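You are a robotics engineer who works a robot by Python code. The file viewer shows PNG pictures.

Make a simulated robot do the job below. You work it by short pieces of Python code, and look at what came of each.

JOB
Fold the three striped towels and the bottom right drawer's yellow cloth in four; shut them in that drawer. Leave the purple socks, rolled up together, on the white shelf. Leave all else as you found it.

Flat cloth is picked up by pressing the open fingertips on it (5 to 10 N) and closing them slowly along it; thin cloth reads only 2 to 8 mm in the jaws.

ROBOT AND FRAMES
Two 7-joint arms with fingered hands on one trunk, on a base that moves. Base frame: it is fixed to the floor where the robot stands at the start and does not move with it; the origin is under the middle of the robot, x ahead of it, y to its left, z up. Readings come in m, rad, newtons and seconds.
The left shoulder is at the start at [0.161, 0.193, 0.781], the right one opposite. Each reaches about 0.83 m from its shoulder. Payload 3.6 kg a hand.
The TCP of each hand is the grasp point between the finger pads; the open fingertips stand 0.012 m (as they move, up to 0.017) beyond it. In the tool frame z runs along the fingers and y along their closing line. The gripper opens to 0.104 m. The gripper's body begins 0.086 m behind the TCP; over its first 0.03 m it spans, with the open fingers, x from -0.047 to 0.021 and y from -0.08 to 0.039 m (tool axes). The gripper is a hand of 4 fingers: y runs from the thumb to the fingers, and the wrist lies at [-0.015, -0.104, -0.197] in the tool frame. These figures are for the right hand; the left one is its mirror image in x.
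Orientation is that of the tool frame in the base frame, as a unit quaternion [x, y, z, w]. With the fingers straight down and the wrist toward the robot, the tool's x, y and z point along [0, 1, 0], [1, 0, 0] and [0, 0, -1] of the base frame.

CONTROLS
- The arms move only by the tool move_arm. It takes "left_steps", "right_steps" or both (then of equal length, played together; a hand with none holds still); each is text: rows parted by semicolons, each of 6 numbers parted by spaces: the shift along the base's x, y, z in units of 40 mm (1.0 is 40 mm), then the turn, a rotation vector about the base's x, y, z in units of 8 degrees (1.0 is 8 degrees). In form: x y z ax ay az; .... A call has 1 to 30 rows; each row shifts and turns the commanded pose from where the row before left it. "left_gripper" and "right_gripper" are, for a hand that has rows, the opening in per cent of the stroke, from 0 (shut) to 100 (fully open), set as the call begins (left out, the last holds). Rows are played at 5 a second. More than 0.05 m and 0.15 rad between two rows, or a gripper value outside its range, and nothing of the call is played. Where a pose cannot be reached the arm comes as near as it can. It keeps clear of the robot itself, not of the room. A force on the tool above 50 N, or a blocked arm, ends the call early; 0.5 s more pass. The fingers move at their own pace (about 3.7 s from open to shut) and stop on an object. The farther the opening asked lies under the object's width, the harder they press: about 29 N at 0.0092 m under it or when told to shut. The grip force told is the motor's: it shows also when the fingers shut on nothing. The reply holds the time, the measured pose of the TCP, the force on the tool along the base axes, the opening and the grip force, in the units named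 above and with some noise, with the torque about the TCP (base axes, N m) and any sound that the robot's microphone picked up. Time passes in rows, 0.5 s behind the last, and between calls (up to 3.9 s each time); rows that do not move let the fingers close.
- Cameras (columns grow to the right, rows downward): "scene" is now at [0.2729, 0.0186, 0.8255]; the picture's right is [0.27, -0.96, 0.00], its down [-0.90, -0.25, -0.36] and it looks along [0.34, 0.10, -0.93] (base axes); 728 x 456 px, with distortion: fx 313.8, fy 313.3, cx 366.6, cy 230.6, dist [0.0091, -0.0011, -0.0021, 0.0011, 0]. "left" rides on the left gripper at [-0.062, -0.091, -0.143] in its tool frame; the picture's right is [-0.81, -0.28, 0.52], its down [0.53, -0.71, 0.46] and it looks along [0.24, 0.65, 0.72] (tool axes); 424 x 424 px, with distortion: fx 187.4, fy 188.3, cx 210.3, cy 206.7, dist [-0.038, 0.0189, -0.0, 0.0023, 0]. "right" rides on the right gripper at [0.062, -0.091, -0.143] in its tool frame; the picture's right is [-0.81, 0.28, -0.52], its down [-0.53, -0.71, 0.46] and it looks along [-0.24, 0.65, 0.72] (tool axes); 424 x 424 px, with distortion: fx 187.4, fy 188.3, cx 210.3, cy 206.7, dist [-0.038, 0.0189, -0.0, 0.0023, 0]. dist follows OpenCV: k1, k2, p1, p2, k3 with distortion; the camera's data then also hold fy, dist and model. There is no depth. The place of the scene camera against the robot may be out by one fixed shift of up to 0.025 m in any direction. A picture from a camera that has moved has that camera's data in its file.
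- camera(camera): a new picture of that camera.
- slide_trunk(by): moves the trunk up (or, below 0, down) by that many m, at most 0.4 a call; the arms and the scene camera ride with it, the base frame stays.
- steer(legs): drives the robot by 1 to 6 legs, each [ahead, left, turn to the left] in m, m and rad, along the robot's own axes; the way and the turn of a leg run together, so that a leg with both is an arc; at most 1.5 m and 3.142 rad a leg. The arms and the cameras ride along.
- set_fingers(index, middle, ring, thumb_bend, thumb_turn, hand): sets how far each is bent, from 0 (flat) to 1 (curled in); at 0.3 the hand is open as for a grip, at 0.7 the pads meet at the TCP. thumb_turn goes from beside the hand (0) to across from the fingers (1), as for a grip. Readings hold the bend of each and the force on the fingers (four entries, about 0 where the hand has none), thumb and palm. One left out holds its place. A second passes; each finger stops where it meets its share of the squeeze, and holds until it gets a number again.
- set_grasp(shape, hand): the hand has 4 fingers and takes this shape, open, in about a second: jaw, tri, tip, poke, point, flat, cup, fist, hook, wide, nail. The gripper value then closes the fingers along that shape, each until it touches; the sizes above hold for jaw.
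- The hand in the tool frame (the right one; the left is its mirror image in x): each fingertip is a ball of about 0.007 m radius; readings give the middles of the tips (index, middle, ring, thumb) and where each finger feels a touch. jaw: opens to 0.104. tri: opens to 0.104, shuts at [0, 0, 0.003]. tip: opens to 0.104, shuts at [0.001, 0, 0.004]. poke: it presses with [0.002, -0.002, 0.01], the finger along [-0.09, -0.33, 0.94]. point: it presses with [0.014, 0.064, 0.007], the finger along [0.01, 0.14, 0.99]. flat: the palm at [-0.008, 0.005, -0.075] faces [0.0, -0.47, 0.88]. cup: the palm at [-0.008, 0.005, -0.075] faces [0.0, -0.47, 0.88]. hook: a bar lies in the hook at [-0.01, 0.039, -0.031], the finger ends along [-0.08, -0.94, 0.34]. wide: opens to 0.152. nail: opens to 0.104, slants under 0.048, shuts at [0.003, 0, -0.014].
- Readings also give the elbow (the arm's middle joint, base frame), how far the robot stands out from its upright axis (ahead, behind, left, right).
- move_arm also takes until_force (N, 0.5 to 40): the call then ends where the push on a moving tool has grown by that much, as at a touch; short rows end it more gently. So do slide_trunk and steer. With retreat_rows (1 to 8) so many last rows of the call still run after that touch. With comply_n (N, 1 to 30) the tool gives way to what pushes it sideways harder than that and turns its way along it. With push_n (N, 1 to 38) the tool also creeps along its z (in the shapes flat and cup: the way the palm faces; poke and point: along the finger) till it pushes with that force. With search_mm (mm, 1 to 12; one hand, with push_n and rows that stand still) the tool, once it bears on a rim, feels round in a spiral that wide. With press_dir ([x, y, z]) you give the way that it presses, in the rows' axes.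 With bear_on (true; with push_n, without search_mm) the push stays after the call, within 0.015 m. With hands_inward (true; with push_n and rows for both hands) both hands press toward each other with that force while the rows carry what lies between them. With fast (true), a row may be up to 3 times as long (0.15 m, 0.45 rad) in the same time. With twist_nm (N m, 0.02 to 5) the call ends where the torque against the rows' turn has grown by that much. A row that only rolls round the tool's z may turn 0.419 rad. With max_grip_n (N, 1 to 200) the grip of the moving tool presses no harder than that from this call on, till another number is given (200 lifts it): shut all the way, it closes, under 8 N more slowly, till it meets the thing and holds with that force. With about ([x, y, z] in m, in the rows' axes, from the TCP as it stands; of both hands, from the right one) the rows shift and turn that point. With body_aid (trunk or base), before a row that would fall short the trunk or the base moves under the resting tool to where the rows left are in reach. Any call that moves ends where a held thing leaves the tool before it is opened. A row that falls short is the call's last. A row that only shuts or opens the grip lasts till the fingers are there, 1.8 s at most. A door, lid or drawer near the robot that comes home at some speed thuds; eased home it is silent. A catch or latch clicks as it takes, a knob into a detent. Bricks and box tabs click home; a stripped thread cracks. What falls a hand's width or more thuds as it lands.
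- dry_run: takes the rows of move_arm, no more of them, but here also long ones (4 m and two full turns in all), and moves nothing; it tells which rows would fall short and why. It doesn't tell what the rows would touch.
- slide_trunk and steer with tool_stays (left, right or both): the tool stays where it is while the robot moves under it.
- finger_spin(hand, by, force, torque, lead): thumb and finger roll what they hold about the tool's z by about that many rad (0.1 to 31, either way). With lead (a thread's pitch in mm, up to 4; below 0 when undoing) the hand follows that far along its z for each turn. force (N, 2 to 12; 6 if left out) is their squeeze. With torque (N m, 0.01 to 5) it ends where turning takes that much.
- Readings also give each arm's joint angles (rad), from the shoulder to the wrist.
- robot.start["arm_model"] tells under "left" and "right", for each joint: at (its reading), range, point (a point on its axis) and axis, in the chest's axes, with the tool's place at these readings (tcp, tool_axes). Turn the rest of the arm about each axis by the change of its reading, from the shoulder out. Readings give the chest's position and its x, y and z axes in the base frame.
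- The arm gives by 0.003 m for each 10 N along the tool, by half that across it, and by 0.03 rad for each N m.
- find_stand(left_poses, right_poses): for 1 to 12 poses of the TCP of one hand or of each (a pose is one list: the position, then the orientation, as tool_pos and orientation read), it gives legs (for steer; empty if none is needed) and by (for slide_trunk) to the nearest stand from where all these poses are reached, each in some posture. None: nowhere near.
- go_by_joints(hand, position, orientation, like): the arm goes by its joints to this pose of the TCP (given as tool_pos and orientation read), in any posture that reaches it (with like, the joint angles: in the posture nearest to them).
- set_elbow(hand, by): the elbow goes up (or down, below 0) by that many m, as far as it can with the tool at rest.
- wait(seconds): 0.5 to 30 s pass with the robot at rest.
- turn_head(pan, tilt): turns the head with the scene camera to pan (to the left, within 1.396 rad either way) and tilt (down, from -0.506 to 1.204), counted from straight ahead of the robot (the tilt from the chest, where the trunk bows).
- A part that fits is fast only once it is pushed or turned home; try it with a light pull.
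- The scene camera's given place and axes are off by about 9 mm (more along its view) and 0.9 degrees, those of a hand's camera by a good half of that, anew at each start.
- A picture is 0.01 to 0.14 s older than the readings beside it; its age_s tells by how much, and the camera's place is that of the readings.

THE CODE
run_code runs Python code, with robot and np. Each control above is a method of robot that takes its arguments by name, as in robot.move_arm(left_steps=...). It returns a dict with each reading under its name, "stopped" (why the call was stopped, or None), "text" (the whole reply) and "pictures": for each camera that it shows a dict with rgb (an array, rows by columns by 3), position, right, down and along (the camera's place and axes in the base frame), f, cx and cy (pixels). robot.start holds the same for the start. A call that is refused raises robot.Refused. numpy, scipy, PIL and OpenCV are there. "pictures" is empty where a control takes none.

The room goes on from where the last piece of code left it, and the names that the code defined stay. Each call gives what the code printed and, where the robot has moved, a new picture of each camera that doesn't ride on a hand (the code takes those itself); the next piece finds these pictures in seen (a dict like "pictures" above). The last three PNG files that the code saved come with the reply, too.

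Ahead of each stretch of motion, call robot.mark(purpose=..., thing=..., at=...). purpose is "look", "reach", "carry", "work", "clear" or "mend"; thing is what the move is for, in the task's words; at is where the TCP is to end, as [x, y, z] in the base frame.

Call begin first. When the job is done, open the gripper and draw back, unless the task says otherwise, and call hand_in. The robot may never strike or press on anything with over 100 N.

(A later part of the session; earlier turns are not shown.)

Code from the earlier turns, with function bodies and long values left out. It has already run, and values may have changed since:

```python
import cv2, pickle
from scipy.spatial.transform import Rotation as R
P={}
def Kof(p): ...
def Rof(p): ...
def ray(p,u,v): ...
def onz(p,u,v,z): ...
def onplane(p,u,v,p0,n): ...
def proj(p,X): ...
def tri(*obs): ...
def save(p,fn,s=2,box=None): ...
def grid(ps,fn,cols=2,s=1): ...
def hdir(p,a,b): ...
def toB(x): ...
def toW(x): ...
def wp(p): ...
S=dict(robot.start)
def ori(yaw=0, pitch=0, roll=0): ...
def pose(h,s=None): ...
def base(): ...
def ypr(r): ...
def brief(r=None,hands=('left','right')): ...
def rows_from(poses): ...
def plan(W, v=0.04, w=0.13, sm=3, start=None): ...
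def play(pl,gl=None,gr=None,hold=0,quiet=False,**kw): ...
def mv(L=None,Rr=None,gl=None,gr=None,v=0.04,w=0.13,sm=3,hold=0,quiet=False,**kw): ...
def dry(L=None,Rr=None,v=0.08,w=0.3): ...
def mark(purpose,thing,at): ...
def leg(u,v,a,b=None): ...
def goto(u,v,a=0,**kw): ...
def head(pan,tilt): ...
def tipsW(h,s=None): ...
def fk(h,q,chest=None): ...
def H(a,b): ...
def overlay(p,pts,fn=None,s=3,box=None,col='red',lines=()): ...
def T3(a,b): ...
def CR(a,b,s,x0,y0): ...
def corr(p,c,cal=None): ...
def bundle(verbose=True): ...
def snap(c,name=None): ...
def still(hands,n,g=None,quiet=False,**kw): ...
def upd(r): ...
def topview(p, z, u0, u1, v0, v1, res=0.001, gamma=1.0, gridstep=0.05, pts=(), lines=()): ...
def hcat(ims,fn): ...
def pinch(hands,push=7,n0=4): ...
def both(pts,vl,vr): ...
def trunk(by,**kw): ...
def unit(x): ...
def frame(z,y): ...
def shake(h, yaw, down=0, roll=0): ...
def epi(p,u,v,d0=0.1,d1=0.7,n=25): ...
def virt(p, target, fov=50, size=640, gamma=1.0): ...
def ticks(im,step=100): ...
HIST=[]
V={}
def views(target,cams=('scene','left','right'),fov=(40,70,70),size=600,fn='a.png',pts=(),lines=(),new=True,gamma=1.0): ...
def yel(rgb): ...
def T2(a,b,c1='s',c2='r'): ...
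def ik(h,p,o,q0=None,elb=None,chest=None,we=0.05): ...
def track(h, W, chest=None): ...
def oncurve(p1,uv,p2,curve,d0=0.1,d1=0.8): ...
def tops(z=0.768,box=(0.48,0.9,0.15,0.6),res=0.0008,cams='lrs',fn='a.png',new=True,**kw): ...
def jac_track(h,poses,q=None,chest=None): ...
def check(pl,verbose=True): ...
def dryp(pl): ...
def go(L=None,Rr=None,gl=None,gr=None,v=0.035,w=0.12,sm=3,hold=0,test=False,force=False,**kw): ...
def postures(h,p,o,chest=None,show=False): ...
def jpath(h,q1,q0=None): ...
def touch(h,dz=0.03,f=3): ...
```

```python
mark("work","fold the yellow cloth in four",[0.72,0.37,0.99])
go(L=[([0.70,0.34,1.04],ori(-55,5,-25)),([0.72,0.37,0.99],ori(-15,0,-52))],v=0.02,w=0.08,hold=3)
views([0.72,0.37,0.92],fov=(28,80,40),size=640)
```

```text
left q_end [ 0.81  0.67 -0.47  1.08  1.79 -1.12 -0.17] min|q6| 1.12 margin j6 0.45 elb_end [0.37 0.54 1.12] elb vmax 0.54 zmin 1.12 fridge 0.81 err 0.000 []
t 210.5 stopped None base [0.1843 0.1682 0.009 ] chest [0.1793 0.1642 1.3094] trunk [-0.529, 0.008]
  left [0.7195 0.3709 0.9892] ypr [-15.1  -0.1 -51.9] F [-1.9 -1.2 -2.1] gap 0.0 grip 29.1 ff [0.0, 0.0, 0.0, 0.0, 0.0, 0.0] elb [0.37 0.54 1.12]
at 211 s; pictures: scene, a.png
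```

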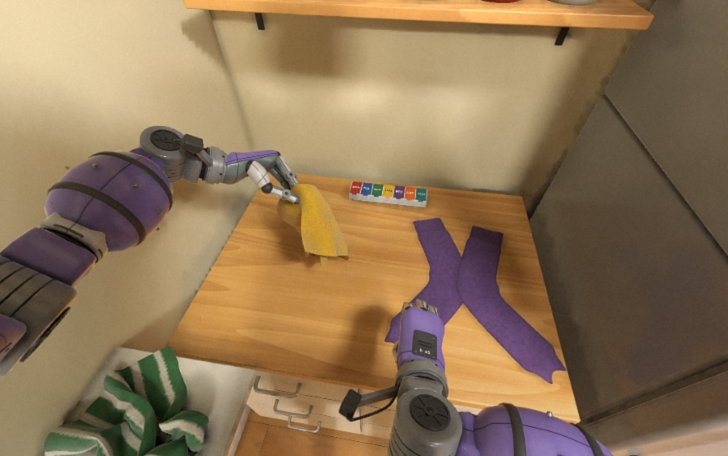

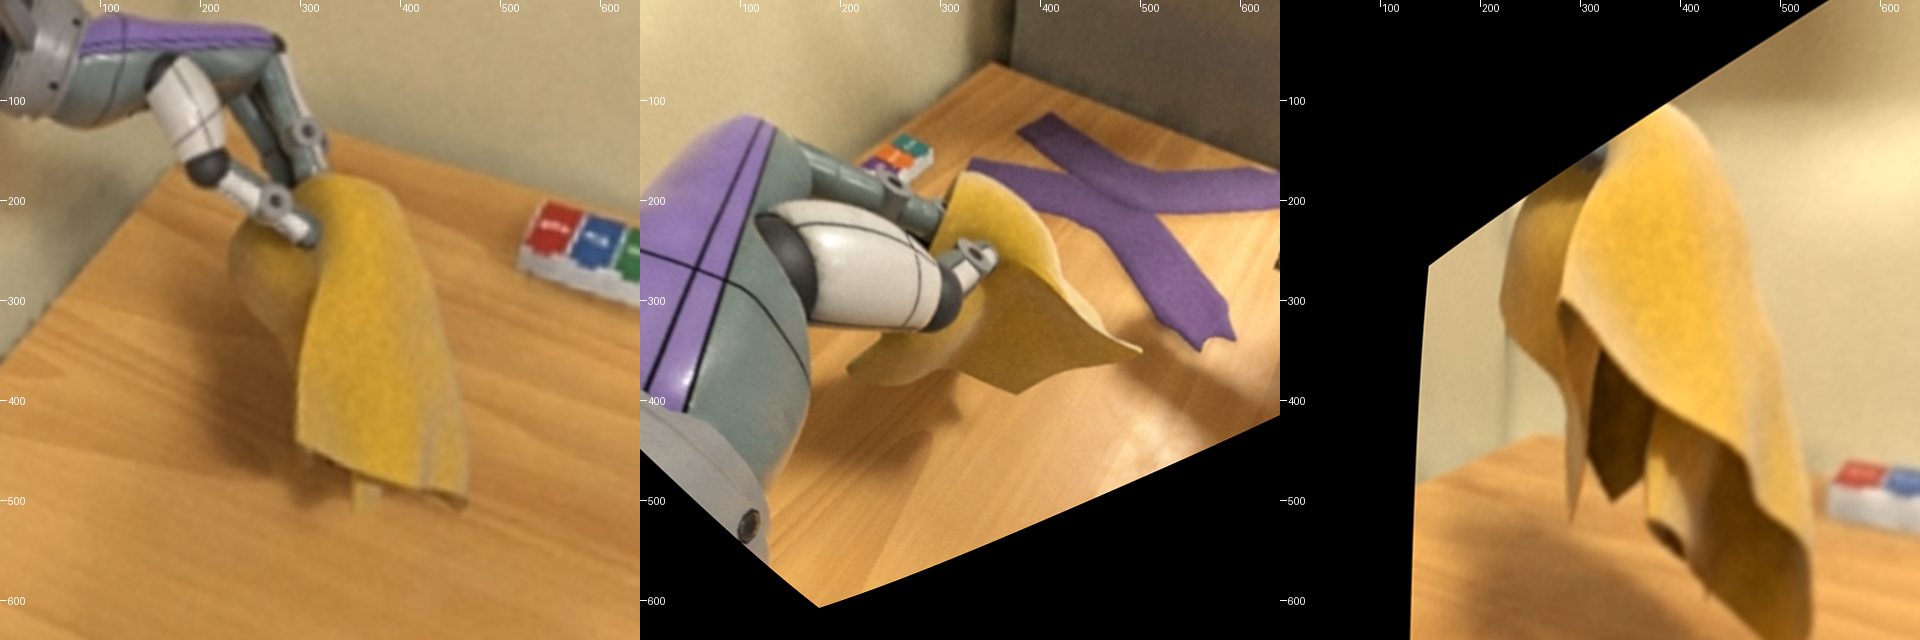

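```python
mark("mend","the yellow cloth",[0.72,0.27,1.13])
go(L=[([0.72,0.28,1.13],ori(-20,35,-10))],v=0.025,w=0.1,hold=3)
views([0.70,0.28,0.98],fov=(40,90,70),size=640)
print(S['right_joint angles'])
res=postures('right',[0.57,0.07,0.90],shake('right',45,10,20),show=True)
```

```text
left q_end [ 0.7   0.73 -0.53  2.08  0.48 -0.87  0.67] min|q6| 0.72 margin j4 0.44 elb_end [0.35 0.55 1.11] elb vmax 0.58 zmin 1.11 fridge 0.82 err 0.000 []
t 214.6 stopped None base [0.1843 0.1683 0.009 ] chest [0.179  0.1643 1.3097] trunk [-0.529, 0.008]
  left [0.7203 0.2801 1.1309] ypr [-20.1  35.  -10.1] F [ 0.  -1.2 -0.9] gap 0.0 grip 28.6 ff [0.0, 0.0, 0.1, 0.1, 0.0, 0.0] elb [0.34 0.55 1.11]
[0.504, 0.534, -1.417, 2.026, 2.534, 1.435, -1.466]
   -15 [-0.26 -0.14  0.07  1.64 -0.69  0.49  1.74] m 0.27 [0.1  0.01 1.01]
   -15 [-0.26 -0.14  0.07  1.64  2.45 -0.49 -1.4 ] m 0.27 [0.1  0.01 1.01]
   0 [-0.26  0.05 -0.11  1.64 -0.14  0.41  1.32] m 0.45 [ 0.1  -0.04  1.01]
   0 [-0.26  0.01 -0.07  1.64  2.86 -0.42 -1.71] m 0.00 [ 0.1  -0.03  1.01]
   0 [-0.24  0.17 -0.24  1.64 -2.86 -0.42 -2.16] m 0.00 [ 0.11 -0.07  1.01]
   15 [-0.22  0.23 -0.3   1.64  0.47  0.44  0.84] m 0.63 [ 0.11 -0.09  1.01]
   15 [-0.22  0.23 -0.3   1.64 -2.68 -0.44 -2.3 ] m 0.19 [ 0.11 -0.09  1.01]
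   30 [-0.14  0.4  -0.51  1.64  0.91  0.57  0.53] m 0.80 [ 0.14 -0.14  1.02]
   30 [-0.14  0.4  -0.51  1.64 -2.23 -0.57 -2.61] m 0.39 [ 0.14 -0.14  1.02]
   45 [-0.02  0.55 -0.76  1.64  1.21  0.74  0.37] m 0.87 [ 0.17 -0.17  1.03]
   45 [-0.02  0.55 -0.76  1.64 -1.93 -0.74 -2.77] m 0.23 [ 0.17 -0.17  1.03]
   60 [ 0.15  0.66 -1.04  1.64  1.43  0.94  0.3 ] m 0.87 [ 0.22 -0.2   1.05]
   60 [ 0.15  0.66 -1.04  1.64 -1.71 -0.94 -2.84] m 0.16 [ 0.22 -0.2   1.05]
   80 [ 0.46  0.74 -1.49  1.64  1.66  1.2   0.3 ] m 0.81 [ 0.28 -0.22  1.07]
   80 [ 0.46  0.74 -1.49  1.64 -1.48 -1.2  -2.85] m 0.16 [ 0.28 -0.22  1.07]
at 215 s; pictures: scene, a.png
```

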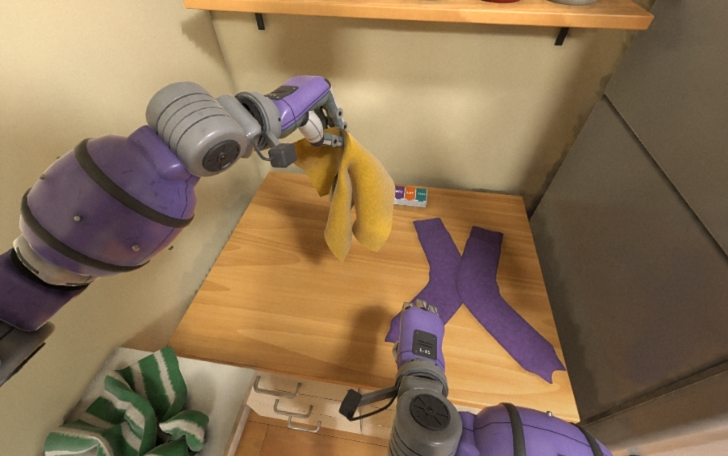

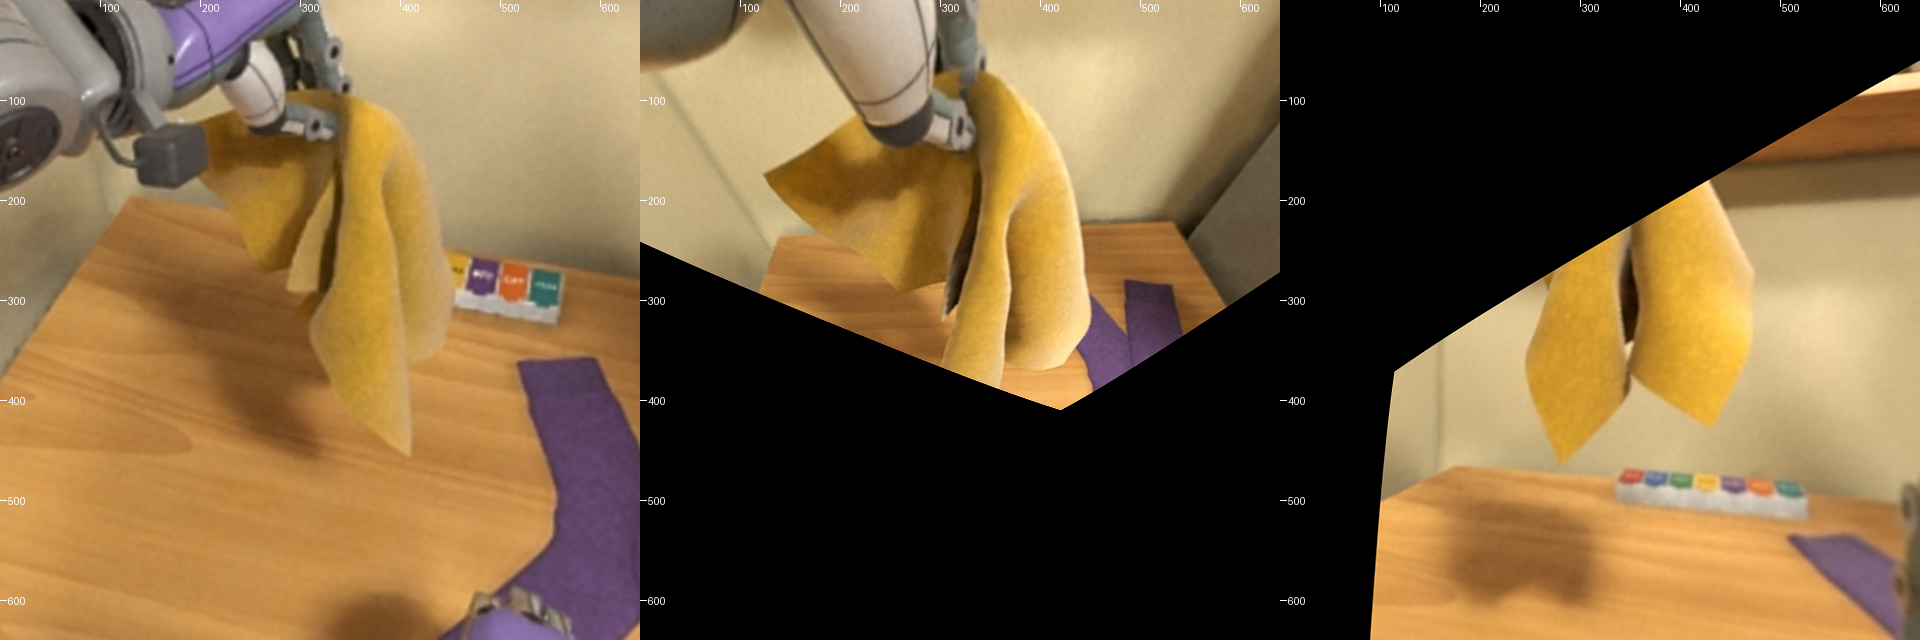

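```python
print('B',T2((408,457),(282,463)))
eA=epi(V['r'],432,427,0.28,0.46,7); print(eA,np.linalg.norm(eA-pose('left')[0],axis=1))
views([0.70,0.26,0.95],fov=(24,50,32),size=640,new=False,pts=eA)
```

```text
B (array([0.6304, 0.2413, 0.9147]), [0.0407, 0.0407])
[[0.6712 0.2056 0.9165]
 [0.7006 0.2057 0.9105]
 [0.73   0.2058 0.9046]
 [0.7594 0.2059 0.8986]
 [0.7888 0.206  0.8926]
 [0.8182 0.2061 0.8867]
 [0.8476 0.2062 0.8807]] [0.2323 0.2334 0.2384 0.247  0.2588 0.2733 0.2903]
at 215 s; pictures: a.png
```

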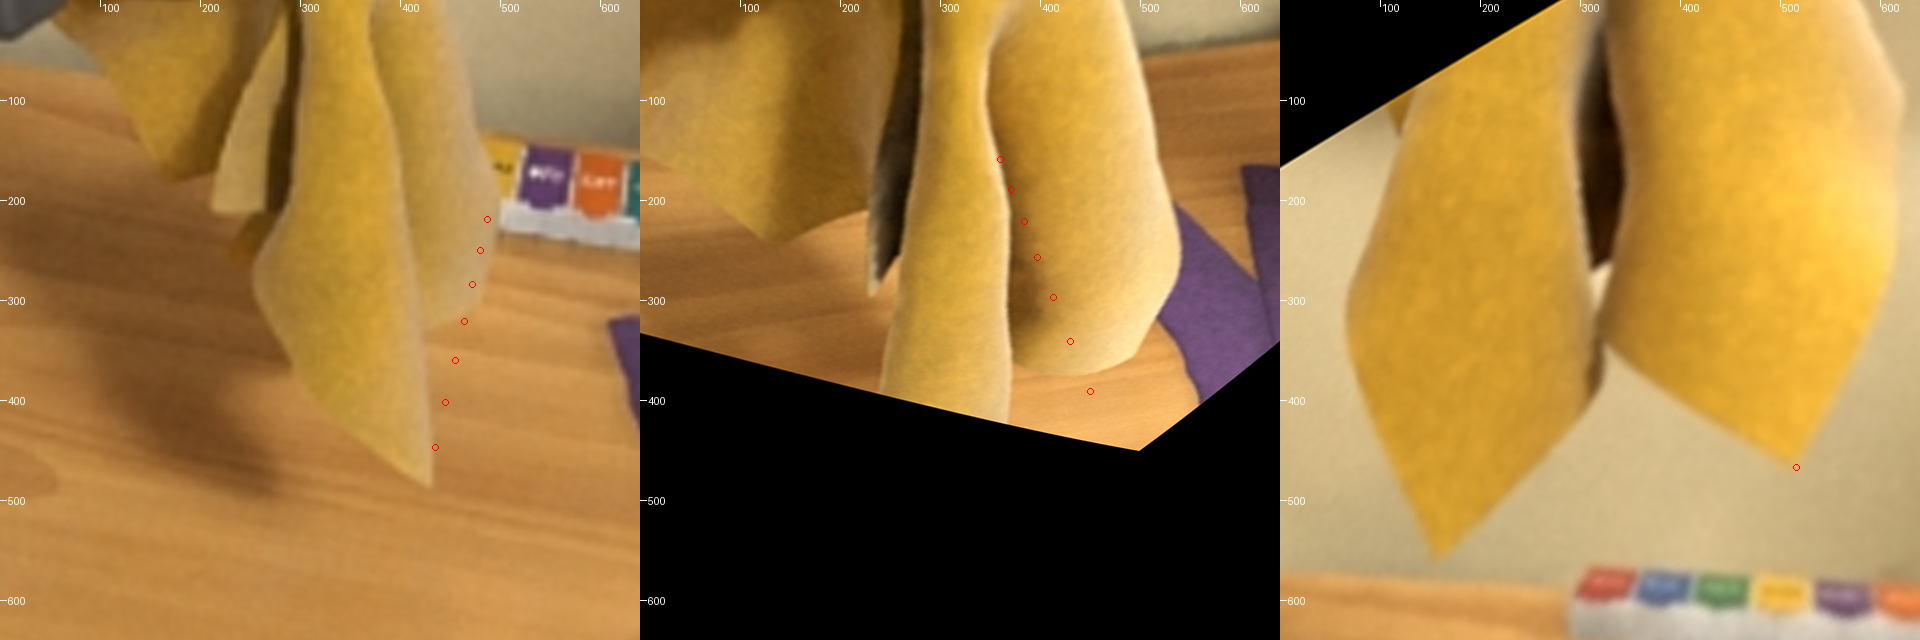

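```python
A,e=T2((430,488),(513,470)); print(A,e)
h1=oncurve(V['r'],(400,395),V['s'],[(430,488),(300,385),(255,290)]); h2=oncurve(V['r'],(570,365),V['s'],[(430,488),(425,350),(405,200)])
print(h1,h2)
d1=unit(h1[0][0]-A); d2=unit(h2[0][0]-A); n=unit(np.cross(d1,d2)); print(d1,d2,n,np.degrees(np.arccos(d1@d2)))
```

```text
[0.6479 0.2052 0.9204] [0.0012, 0.0012]
[(array([0.656 , 0.2328, 0.9357]), np.float64(0.4))] [(array([0.6274, 0.1951, 0.9467]), np.float64(19.2))]
[0.2499 0.8473 0.4687] [-0.5879 -0.2899  0.7552] [ 0.7763 -0.4646  0.426 ] 92.20648705647329
at 215 s; pictures: none, as the robot has not moved
```

```python
G=np.array([0.643,0.217,0.941]); o=shake('right',62,5,0)
mark("reach","a corner of the yellow cloth",G)
WR=[(G-o.apply([0.02,0,0.09]),o),(G-o.apply([0.01,0,0.035]),None),(G,None)]
go(Rr=WR,gr=48,v=[0.035,0.02,0.012])
views(G,fov=(24,60,60),size=640,pts=[G])
```

```text
right q_end [ 0.39  0.4  -1.03  1.59  1.81  0.52  0.2 ] min|q6| 0.52 margin j5 0.33 elb_end [ 0.29 -0.13  1.02] elb vmax -0.13 zmin 1.02 fridge 0.12 err 0.000 []
t 220.1 stopped None base [0.1843 0.1682 0.009 ] chest [0.1797 0.1643 1.3091] trunk [-0.529, 0.008]
  right [0.6431 0.2176 0.9411] ypr [-29.   -1.   84.9] F [-2.1  4.6  1.7] gap 0.0494 grip 0.0 ff [0.0, 0.0, 0.1, 0.0, 0.0, 0.0] elb [ 0.29 -0.13  1.02]
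at 220 s; pictures: scene, a.png
```

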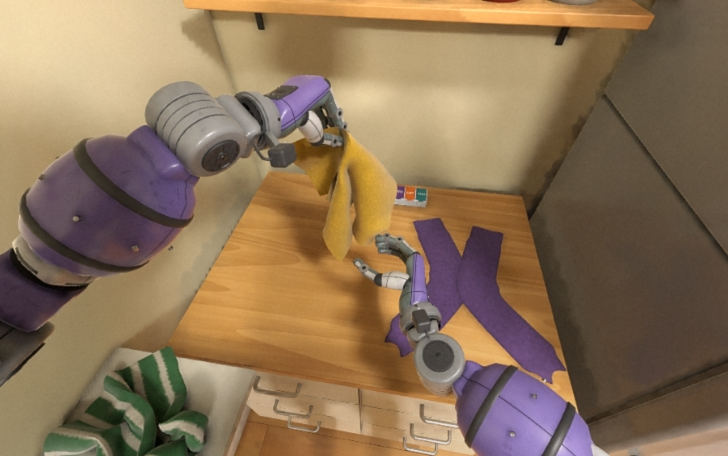

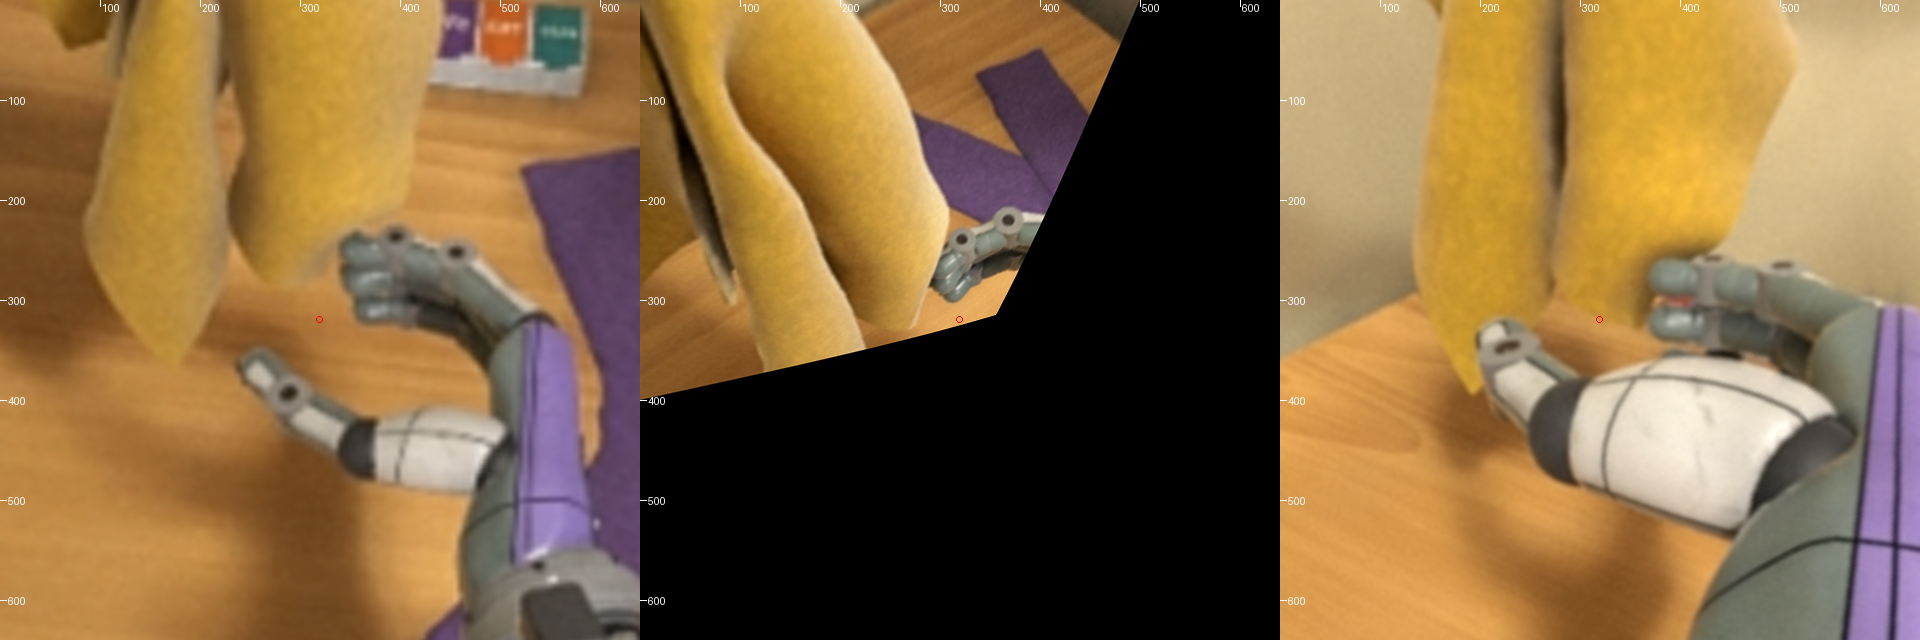

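```python
def settle(cam='scene',maxn=6,thr=25):
    a=snap(cam)['rgb'].astype(int)
    for i in range(maxn):
        upd(robot.wait(seconds=0.6)); b=snap(cam)['rgb'].astype(int)
        d=cv2.GaussianBlur(np.abs(a-b).max(2).astype(np.float32),(0,0),1.2); n=int((d>22).sum()); a=b
        print('moving px',n)
        if n<thr: break
settle()
views(G,fov=(24,60,60),size=640,pts=[G])
```

```text
moving px 0
at 221 s; pictures: scene, a.png
```

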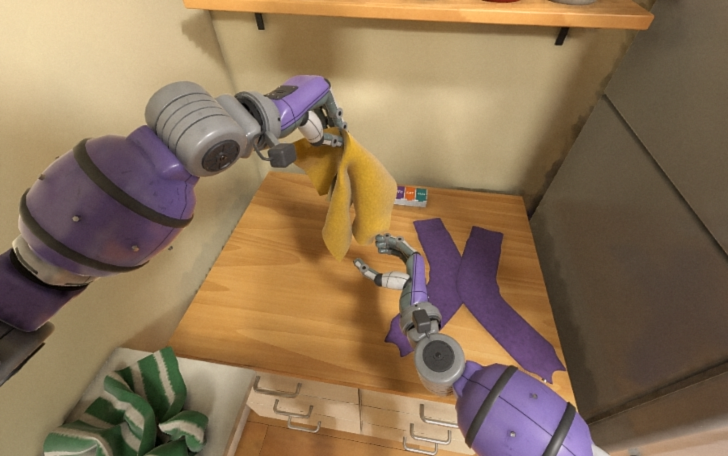

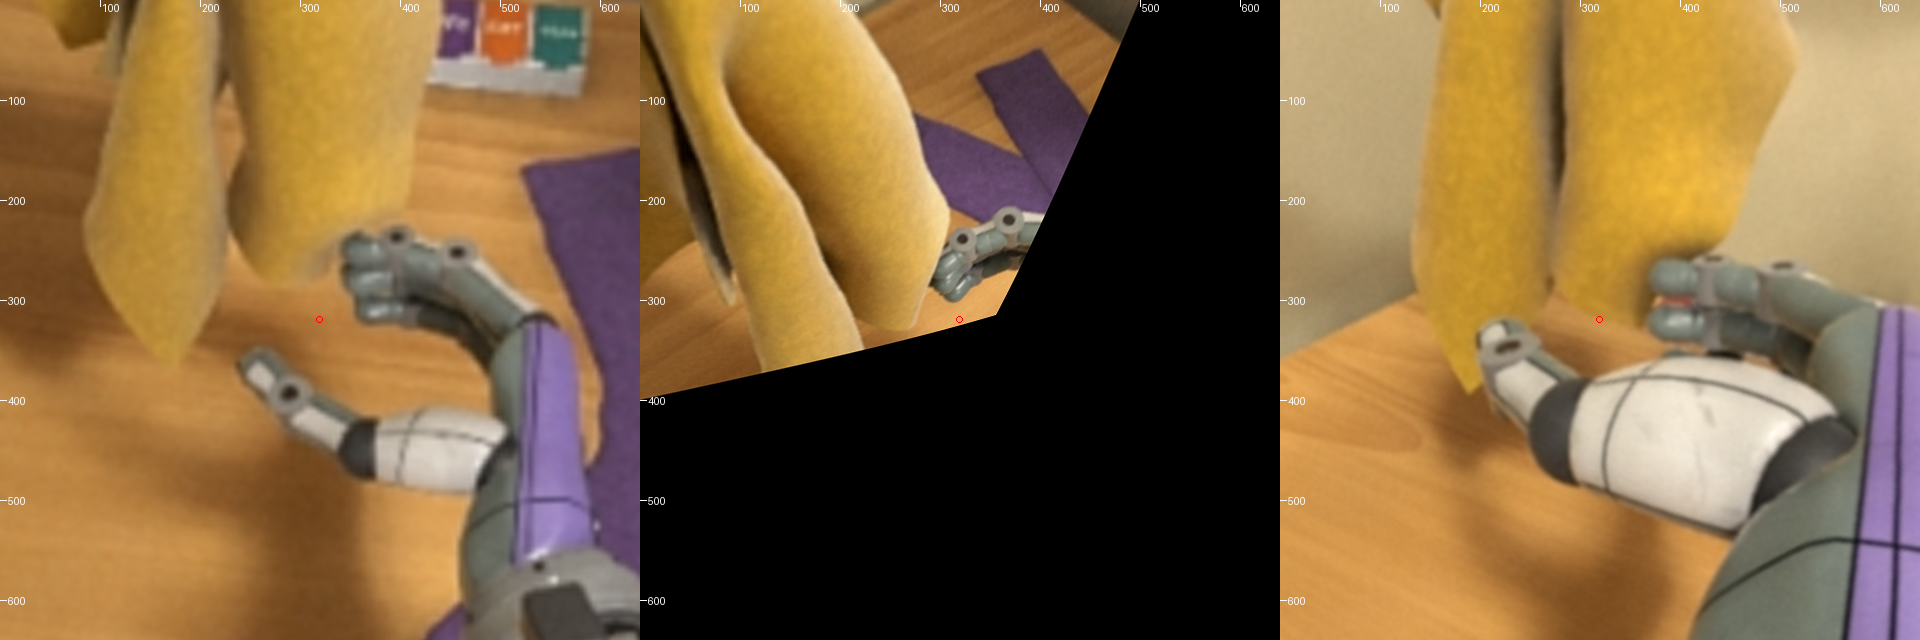

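```python
Bc,e=T2((172,368),(188,393)); print(Bc,e,np.linalg.norm(Bc-pose('left')[0]))
h1=oncurve(V['r'],(135,280),V['s'],[(172,368),(100,280),(85,220)]); h2=oncurve(V['r'],(265,300),V['s'],[(172,368),(215,290),(228,220)])
print(h1,h2)
old=[p for p in HIST[-9:-6]]
print([p['c'] for p in old],[proj(p,Bc) for p in old])
hcat([overlay(old[0],[Bc],None,5,(290,150,410,290)),overlay(old[2],[Bc,A],None,4,(0,0,175,175))],'a.png')
```

```text
[0.6461 0.2794 0.8923] [0.0007, 0.0007] 0.24967783331923174
[(array([0.6424, 0.2966, 0.9403]), np.float64(0.4))] [(array([0.6807, 0.2628, 0.9238]), np.float64(0.8))]
['s', 'l', 'r'] [array([[339.196 , 261.6646]]), array([[349.5859, 499.8571]]), array([[122.1493, 125.9528]])]
at 221 s; pictures: a.png
```

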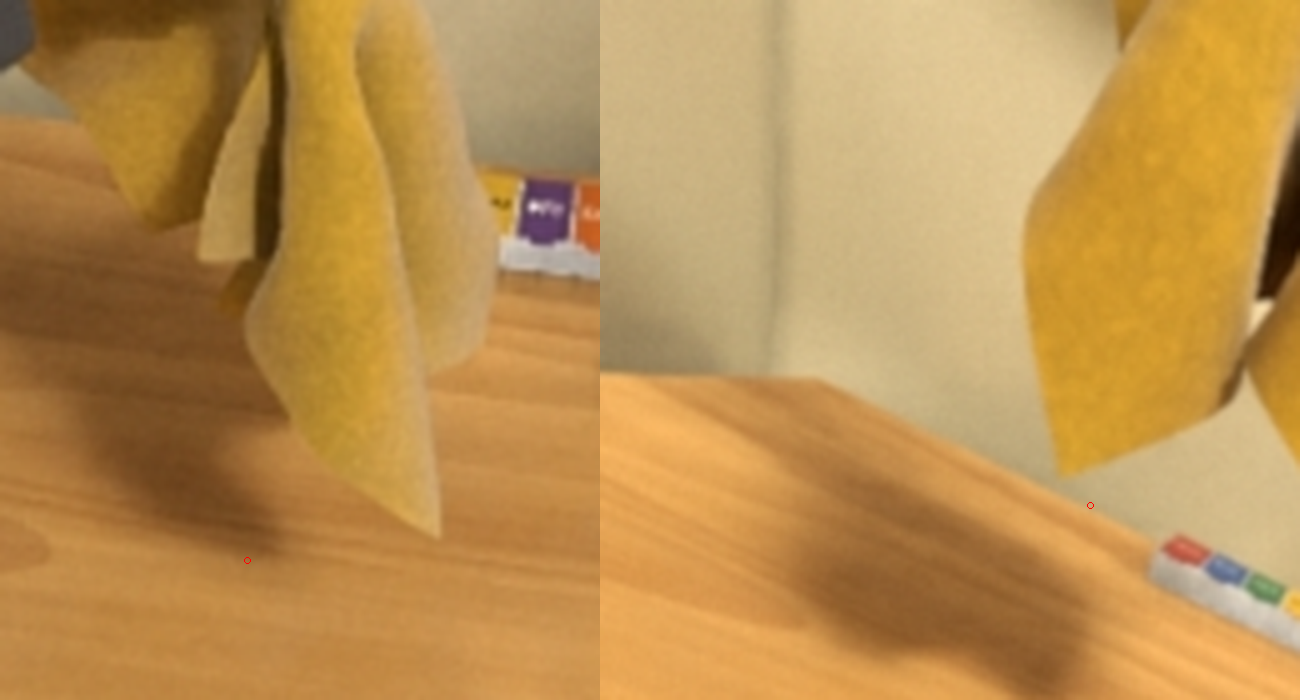

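```python
pl,ol=pose('left'); Bl=ol.inv().apply(Bc-pl)
Lp=np.array([0.70,0.29,1.15]); Lo=ori(-62,35,-10); Bn=Lp+Lo.apply(Bl); print(Bn)
o=shake('right',84,5,0)
go(L=[(Lp,Lo)],Rr=[(Bn+[0,0,0.015]-o.apply([0.0,0,0.075]),o)],v=0.012,w=0.06)
settle()
views(Bn+[0,0,0.03],cams=('scene','right'),fov=(24,60),size=700,pts=[Bn])
```

```text
[0.6445 0.3393 0.9116]
  left q_end [ 0.97  0.84 -0.62  1.61  1.94 -0.92 -0.68] min|q6| 0.59 margin j4 0.44 elb_end [0.37 0.58 1.17] elb vmax 0.60 zmin 1.11 fridge 0.83 err 0.000 []
  right q_end [ 0.7   0.44 -1.32  1.4   1.3   0.35  0.94] min|q6| 0.32 margin j2 0.81 elb_end [ 0.36 -0.13  1.06] elb vmax -0.13 zmin 1.02 fridge 0.14 err 0.000 []
t 224.4 stopped None base [0.1843 0.1683 0.009 ] chest [0.1796 0.1642 1.3092] trunk [-0.529, 0.008]
  left [0.6996 0.2898 1.1505] ypr [-62.   35.   -9.8] F [-1.  -0.9 -1.2] gap 0.0 grip 28.3 ff [0.1, 0.0, 0.0, 0.0, 0.0, 0.0] elb [0.37 0.58 1.17]
  right [0.6365 0.2647 0.9331] ypr [-2.5  3.6 84.9] F [-1.6  5.8  1. ] gap 0.0494 grip 0.1 ff [0.1, 0.0, 0.0, 0.0, 0.0, 0.1] elb [ 0.36 -0.13  1.06]
moving px 34
moving px 0
at 226 s; pictures: scene, a.png
```

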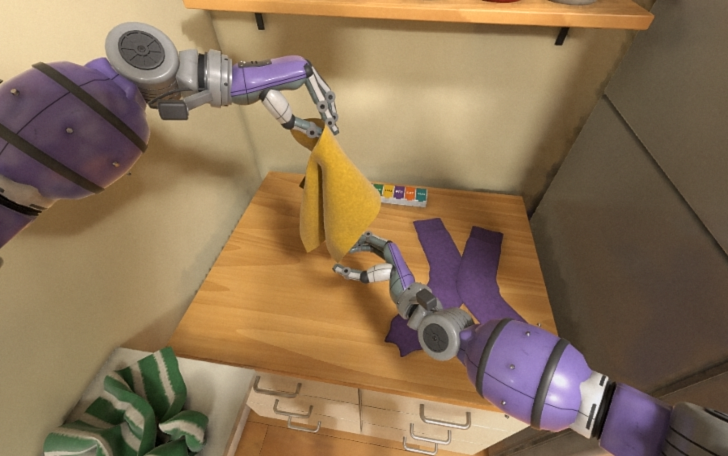

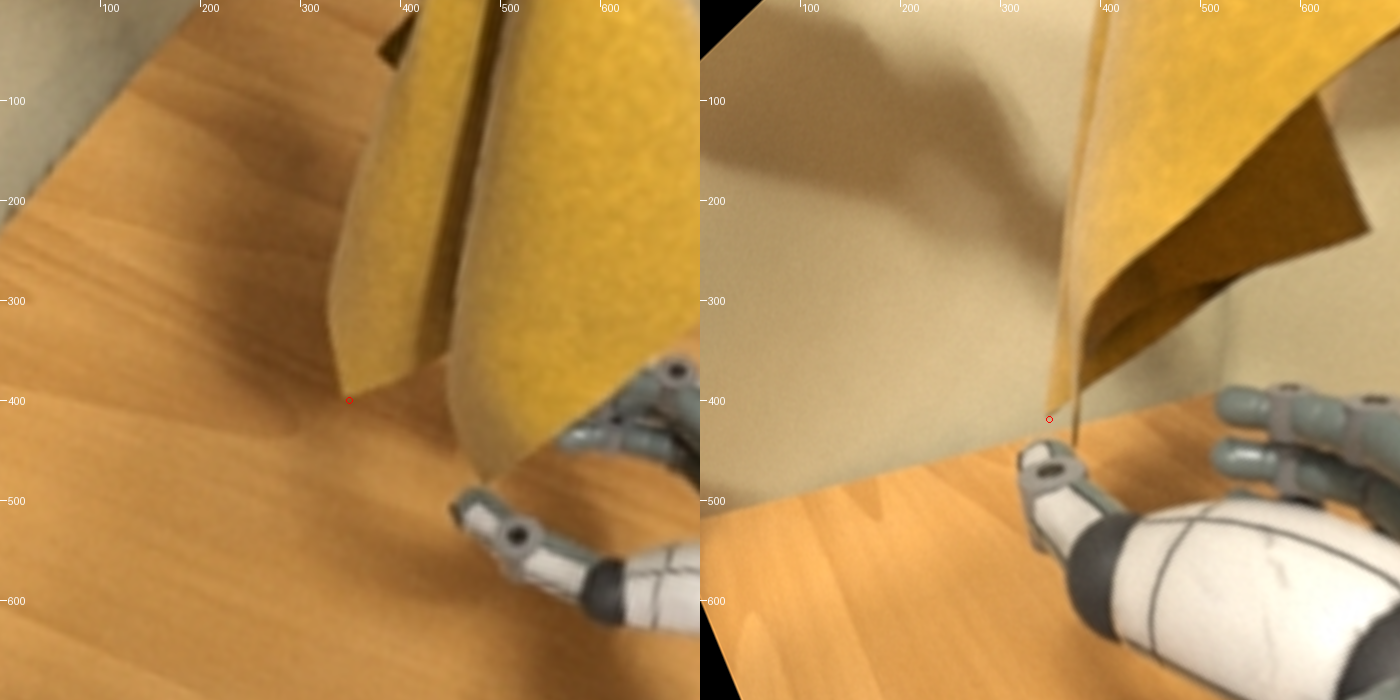

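```python
A,e=T2((487,487),(375,447)); print(A,e)
G=A+[0.002,0.004,0.024]; o=shake('right',74,5,0)
mark("reach","a corner of the yellow cloth",G)
go(Rr=[(G,o)],v=0.008,w=0.05)
still(['right'],6,g=0)
views(G,cams=('scene','right'),fov=(24,60),size=700,pts=[G])
```

```text
[0.6135 0.2717 0.9355] [0.0, 0.0]
  right q_end [ 0.42  0.36 -1.04  1.63  1.89  0.34  0.08] min|q6| 0.25 margin j2 0.76 elb_end [ 0.29 -0.11  1.02] elb vmax -0.11 zmin 1.02 fridge 0.14 err 0.000 []
t 227.8 stopped None base [0.1843 0.1682 0.009 ] chest [0.1791 0.1642 1.3097] trunk [-0.529, 0.008]
  right [0.6162 0.276  0.9592] ypr [-17.9  -1.8  85. ] F [-1.6  5.2  1.7] gap 0.0494 grip 0.1 ff [0.0, 0.1, 0.0, 0.0, 0.0, 0.0] elb [ 0.29 -0.11  1.02]
t 231.8 stopped None base [0.1843 0.1682 0.009 ] chest [0.1791 0.1643 1.3097] trunk [-0.529, 0.008]
  right [0.6162 0.276  0.9592] ypr [-19.1  -3.2  85. ] F [-1.6  5.2  1.7] gap 0.0 grip 29.4 ff [0.0, 0.0, 0.0, 0.0, 0.1, 0.1] elb [ 0.3  -0.11  1.02]
at 232 s; pictures: scene, a.png
```

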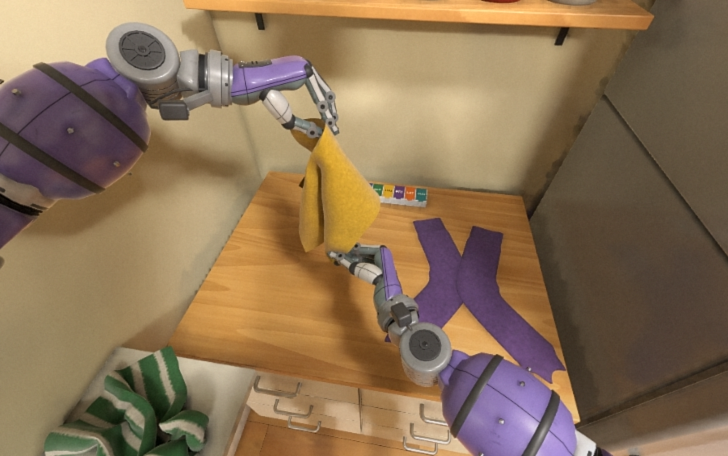

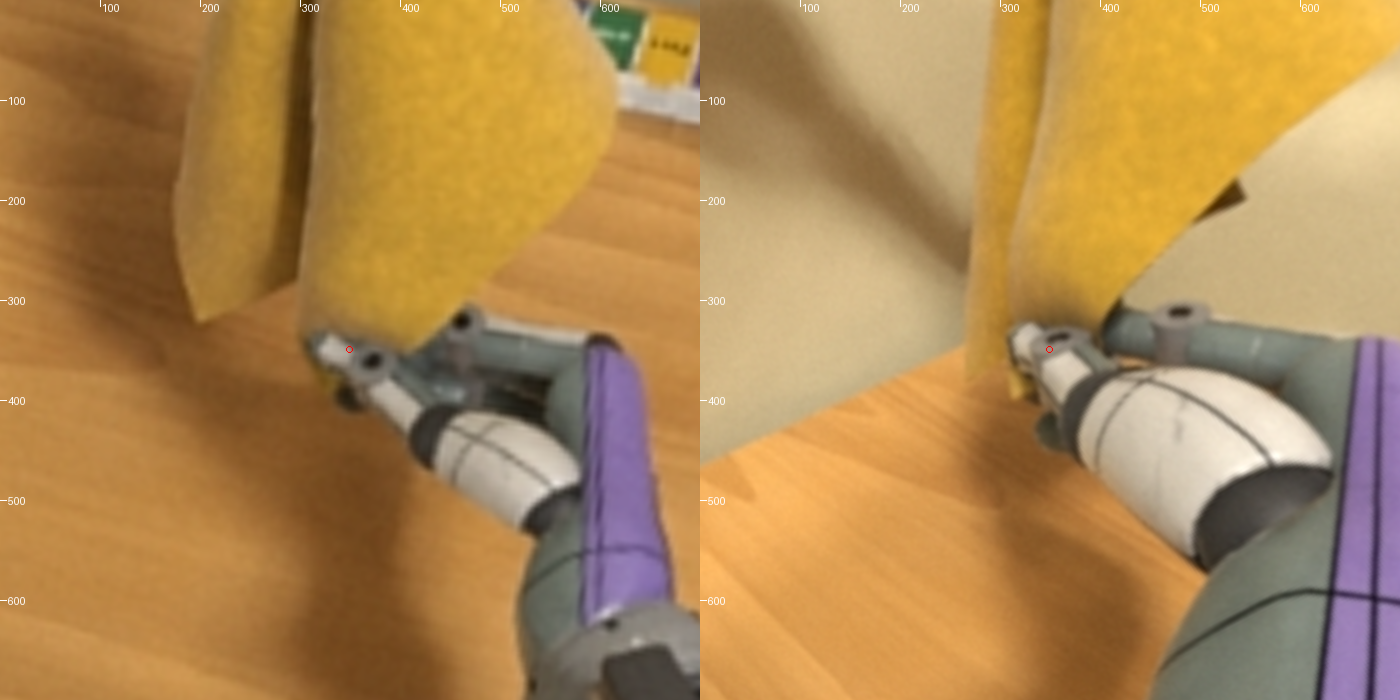

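```python
print(S['right_joint angles'],S['left_joint angles'])
for ro in [ori(10,45,20),ori(0,50,35),ori(20,60,30),ori(-10,40,30)]:
    print(ypr(ro)); go(L=[([0.70,0.37,1.10],ori(-35,35,-10)),(None,None)],Rr=[([0.68,0.15,1.13],ro),([0.70,0.15,1.22],None)],test=True)
```

```text
[0.424, 0.361, -1.042, 1.623, 1.885, 0.34, 0.084] [0.967, 0.846, -0.632, 1.616, 1.946, -0.908, -0.677]
[10. 45. 20.]
  left q_end [ 0.71  1.14 -0.67  1.87  1.56 -0.38 -0.19] min|q6| 0.38 margin j4 0.65 elb_end [0.29 0.63 1.19] elb vmax 0.63 zmin 1.17 fridge 0.87 err 0.000 ['WALL']
  right q_end [ 0.48 -0.4  -0.22  2.23  2.86  1.17 -3.  ] min|q6| 0.38 margin j2 0.00 elb_end [0.32 0.1  1.05] elb vmax 0.10 zmin 1.02 fridge 0.10 err 0.080 ['REACH']
DRY: right hand would fall short: row 12, 13, 14 (row 12: joint 5 at its end (1 is at the shoulder); short by 0.011 m and 0.017 rad; another posture of the arm reaches the last pose; with body_aid the robot looks for a place from which the rows are in reach)
test False False
[-0. 50. 35.]
  left q_end [ 0.71  1.14 -0.67  1.87  1.56 -0.38 -0.19] min|q6| 0.38 margin j4 0.65 elb_end [0.29 0.63 1.19] elb vmax 0.63 zmin 1.17 fridge 0.87 err 0.000 ['WALL']
  right q_end [ 1.05  0.49 -1.07  2.22  2.81  1.49 -1.4 ] min|q6| 0.39 margin j5 0.05 elb_end [ 0.43 -0.15  1.14] elb vmax -0.12 zmin 1.02 fridge 0.11 err 0.000 []
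test False True
[20. 60. 30.]
  left q_end [ 0.71  1.14 -0.67  1.87  1.56 -0.38 -0.19] min|q6| 0.38 margin j4 0.65 elb_end [0.29 0.63 1.19] elb vmax 0.63 zmin 1.17 fridge 0.87 err 0.000 ['WALL']
  right q_end [ 1.06  0.71 -1.14  2.22  2.74  1.05 -1.27] min|q6| 0.37 margin j5 0.12 elb_end [ 0.41 -0.21  1.16] elb vmax -0.12 zmin 1.02 fridge 0.09 err 0.000 ['FRIDGE']
test False True
[-10.  40.  30.]
  left q_end [ 0.71  1.14 -0.67  1.87  1.56 -0.38 -0.19] min|q6| 0.38 margin j4 0.65 elb_end [0.29 0.63 1.19] elb vmax 0.63 zmin 1.17 fridge 0.87 err 0.000 ['WALL']
  right q_end [ 0.98  0.29 -0.88  2.18  2.85  1.66 -1.72] min|q6| 0.39 margin j5 0.01 elb_end [ 0.44 -0.1   1.11] elb vmax -0.10 zmin 1.03 fridge 0.12 err 0.000 []
test False True
at 232 s; pictures: scene
```

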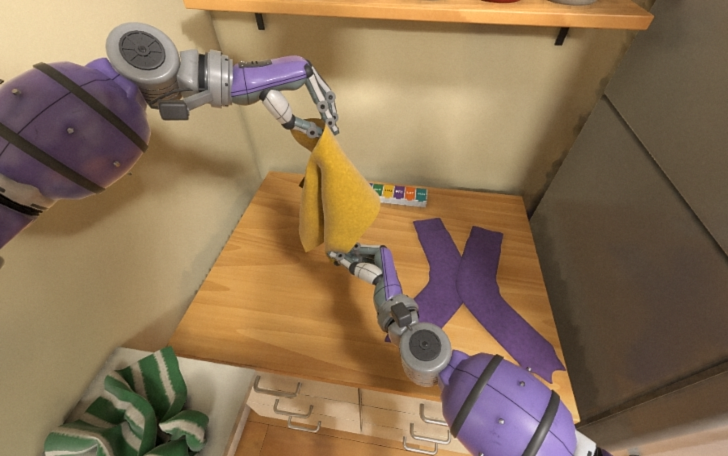

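```python
def jline(h,q1,n,p_path=None,q0=None):
    # orientations from a joint-linear path; TCP on a straight line (or given)
    q0=np.array(S[h+'_joint angles'] if q0 is None else q0,float); p0,o0=pose(h); a0,b0,_=fk(h,q0); a1,b1,_=fk(h,q1)
    s=np.linspace(0,1,n+1); s=0.5*s+0.5*(3*s*s-2*s**3); out=[]
    for t in s:
        a,b,_=fk(h,q0+(q1-q0)*t); fix=R.from_rotvec((1-t)*(o0*b0.inv()).as_rotvec())
        out.append((a+(1-t)*(p0-a0),fix*b))
    return out
res=postures('right',[0.66,0.20,1.06],ori(15,30,20),show=True)
for ang,q,m,e in res:
    if ang==30 and q[5]<0: q1=q
pr=jline('right',q1,14); print(np.round([p for p,o in pr[::2]],3)); check({'right':pr})
res=postures('left',[0.66,0.44,1.06],ori(-20,30,-10),show=True)
```

```text
-15 [ 0.23 -0.27 -0.27  2.11  0.01 -1.08  0.11] m 0.13 [0.25 0.06 1.01]
   0 [ 0.3  -0.06 -0.4   2.11 -0.   -1.07  0.38] m 0.34 [0.27 0.   1.  ]
   15 [ 0.4   0.13 -0.55  2.11 -0.01 -1.08  0.65] m 0.40 [ 0.3  -0.05  1.01]
   30 [ 0.53  0.31 -0.72  2.11 -0.03 -1.08  0.91] m 0.40 [ 0.33 -0.1   1.03]
   45 [ 0.71  0.46 -0.93  2.11 -0.03 -1.09  1.18] m 0.40 [ 0.37 -0.14  1.07]
   60 [ 0.93  0.57 -1.18  2.11 -0.04 -1.1   1.44] m 0.40 [ 0.4  -0.17  1.12]
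   80 [ 1.27  0.63 -1.57  2.11 -0.04 -1.11  1.79] m 0.40 [ 0.44 -0.19  1.19]
[[0.616 0.276 0.959]
 [0.599 0.299 0.995]
 [0.572 0.321 1.026]
 [0.553 0.332 1.036]
 [0.561 0.321 1.03 ]
 [0.595 0.288 1.028]
 [0.634 0.241 1.041]
 [0.66  0.2   1.06 ]]
  right q_end [ 2.23  0.08 -2.57  2.12  2.83  1.15  0.08] min|q6| 0.10 margin j3 0.00 elb_end [ 0.49 -0.1   1.39] elb vmax -0.00 zmin 1.02 fridge 0.13 err 0.104 ['REACH']
   -15 [ 0.49 -0.04  0.68  2.01  0.76 -1.58 -0.66] m 0.36 [0.32 0.36 1.02]
   0 [ 0.37  0.13  0.53  2.01  0.88 -1.42 -0.51] m 0.50 [0.29 0.41 1.01]
   15 [ 0.28  0.32  0.4   2.01  0.97 -1.23 -0.37] m 0.50 [0.26 0.47 1.02]
   30 [ 0.2   0.52  0.28  2.01  1.05 -1.04 -0.23] m 0.50 [0.24 0.52 1.04]
   45 [ 0.14  0.73  0.16  2.01  1.1  -0.84 -0.1 ] m 0.50 [0.22 0.57 1.08]
   60 [ 0.11  0.94  0.03  2.01  1.11 -0.63  0.05] m 0.50 [0.22 0.61 1.12]
   80 [ 0.18  1.22 -0.23  2.01  1.01 -0.37  0.37] m 0.50 [0.23 0.65 1.2 ]
at 232 s; pictures: none, as the robot has not moved
```

```python
mark("work","spread the yellow cloth",[0.62,0.21,1.05])
upd(robot.set_elbow(hand='left',by=-0.09))
go(L=[([0.63,0.44,1.05],ori(-15,25,-15))],Rr=[([0.63,0.20,1.05],ori(-8,30,35))],v=0.02,w=0.08)
settle()
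views([0.63,0.32,0.93],fov=(50,100,100),size=640)
```

```text
left q_end [ 0.17  0.39  0.39  2.1   0.96 -1.23 -0.16] min|q6| 1.23 margin j4 0.42 elb_end [0.23 0.49 1.02] elb vmax 0.49 zmin 1.02 fridge 0.75 err 0.000 []
  right q_end [ 0.85  0.44 -1.32  2.16  2.74  1.51 -1.21] min|q6| 0.37 margin j5 0.12 elb_end [ 0.39 -0.14  1.09] elb vmax -0.12 zmin 1.02 fridge 0.12 err 0.000 []
t 237.0 stopped None base [0.1843 0.1683 0.009 ] chest [0.1791 0.1643 1.3096] trunk [-0.529, 0.008]
  left [0.6304 0.4393 1.0508] ypr [-15.4  25.4 -15.3] F [-0.4 -2.5 -0.2] gap 0.0 grip 28.5 ff [0.1, 0.1, 0.0, 0.0, 0.1, 0.1] elb [0.23 0.48 1.02]
  right [0.6298 0.2011 1.0504] ypr [-8.  30.1 35.3] F [-1.1  3.3  2.5] gap 0.0 grip 28.7 ff [0.0, 0.1, 0.1, 0.1, 0.0, 0.1] elb [ 0.39 -0.13  1.08]
moving px 19
at 239 s; pictures: scene, a.png
```

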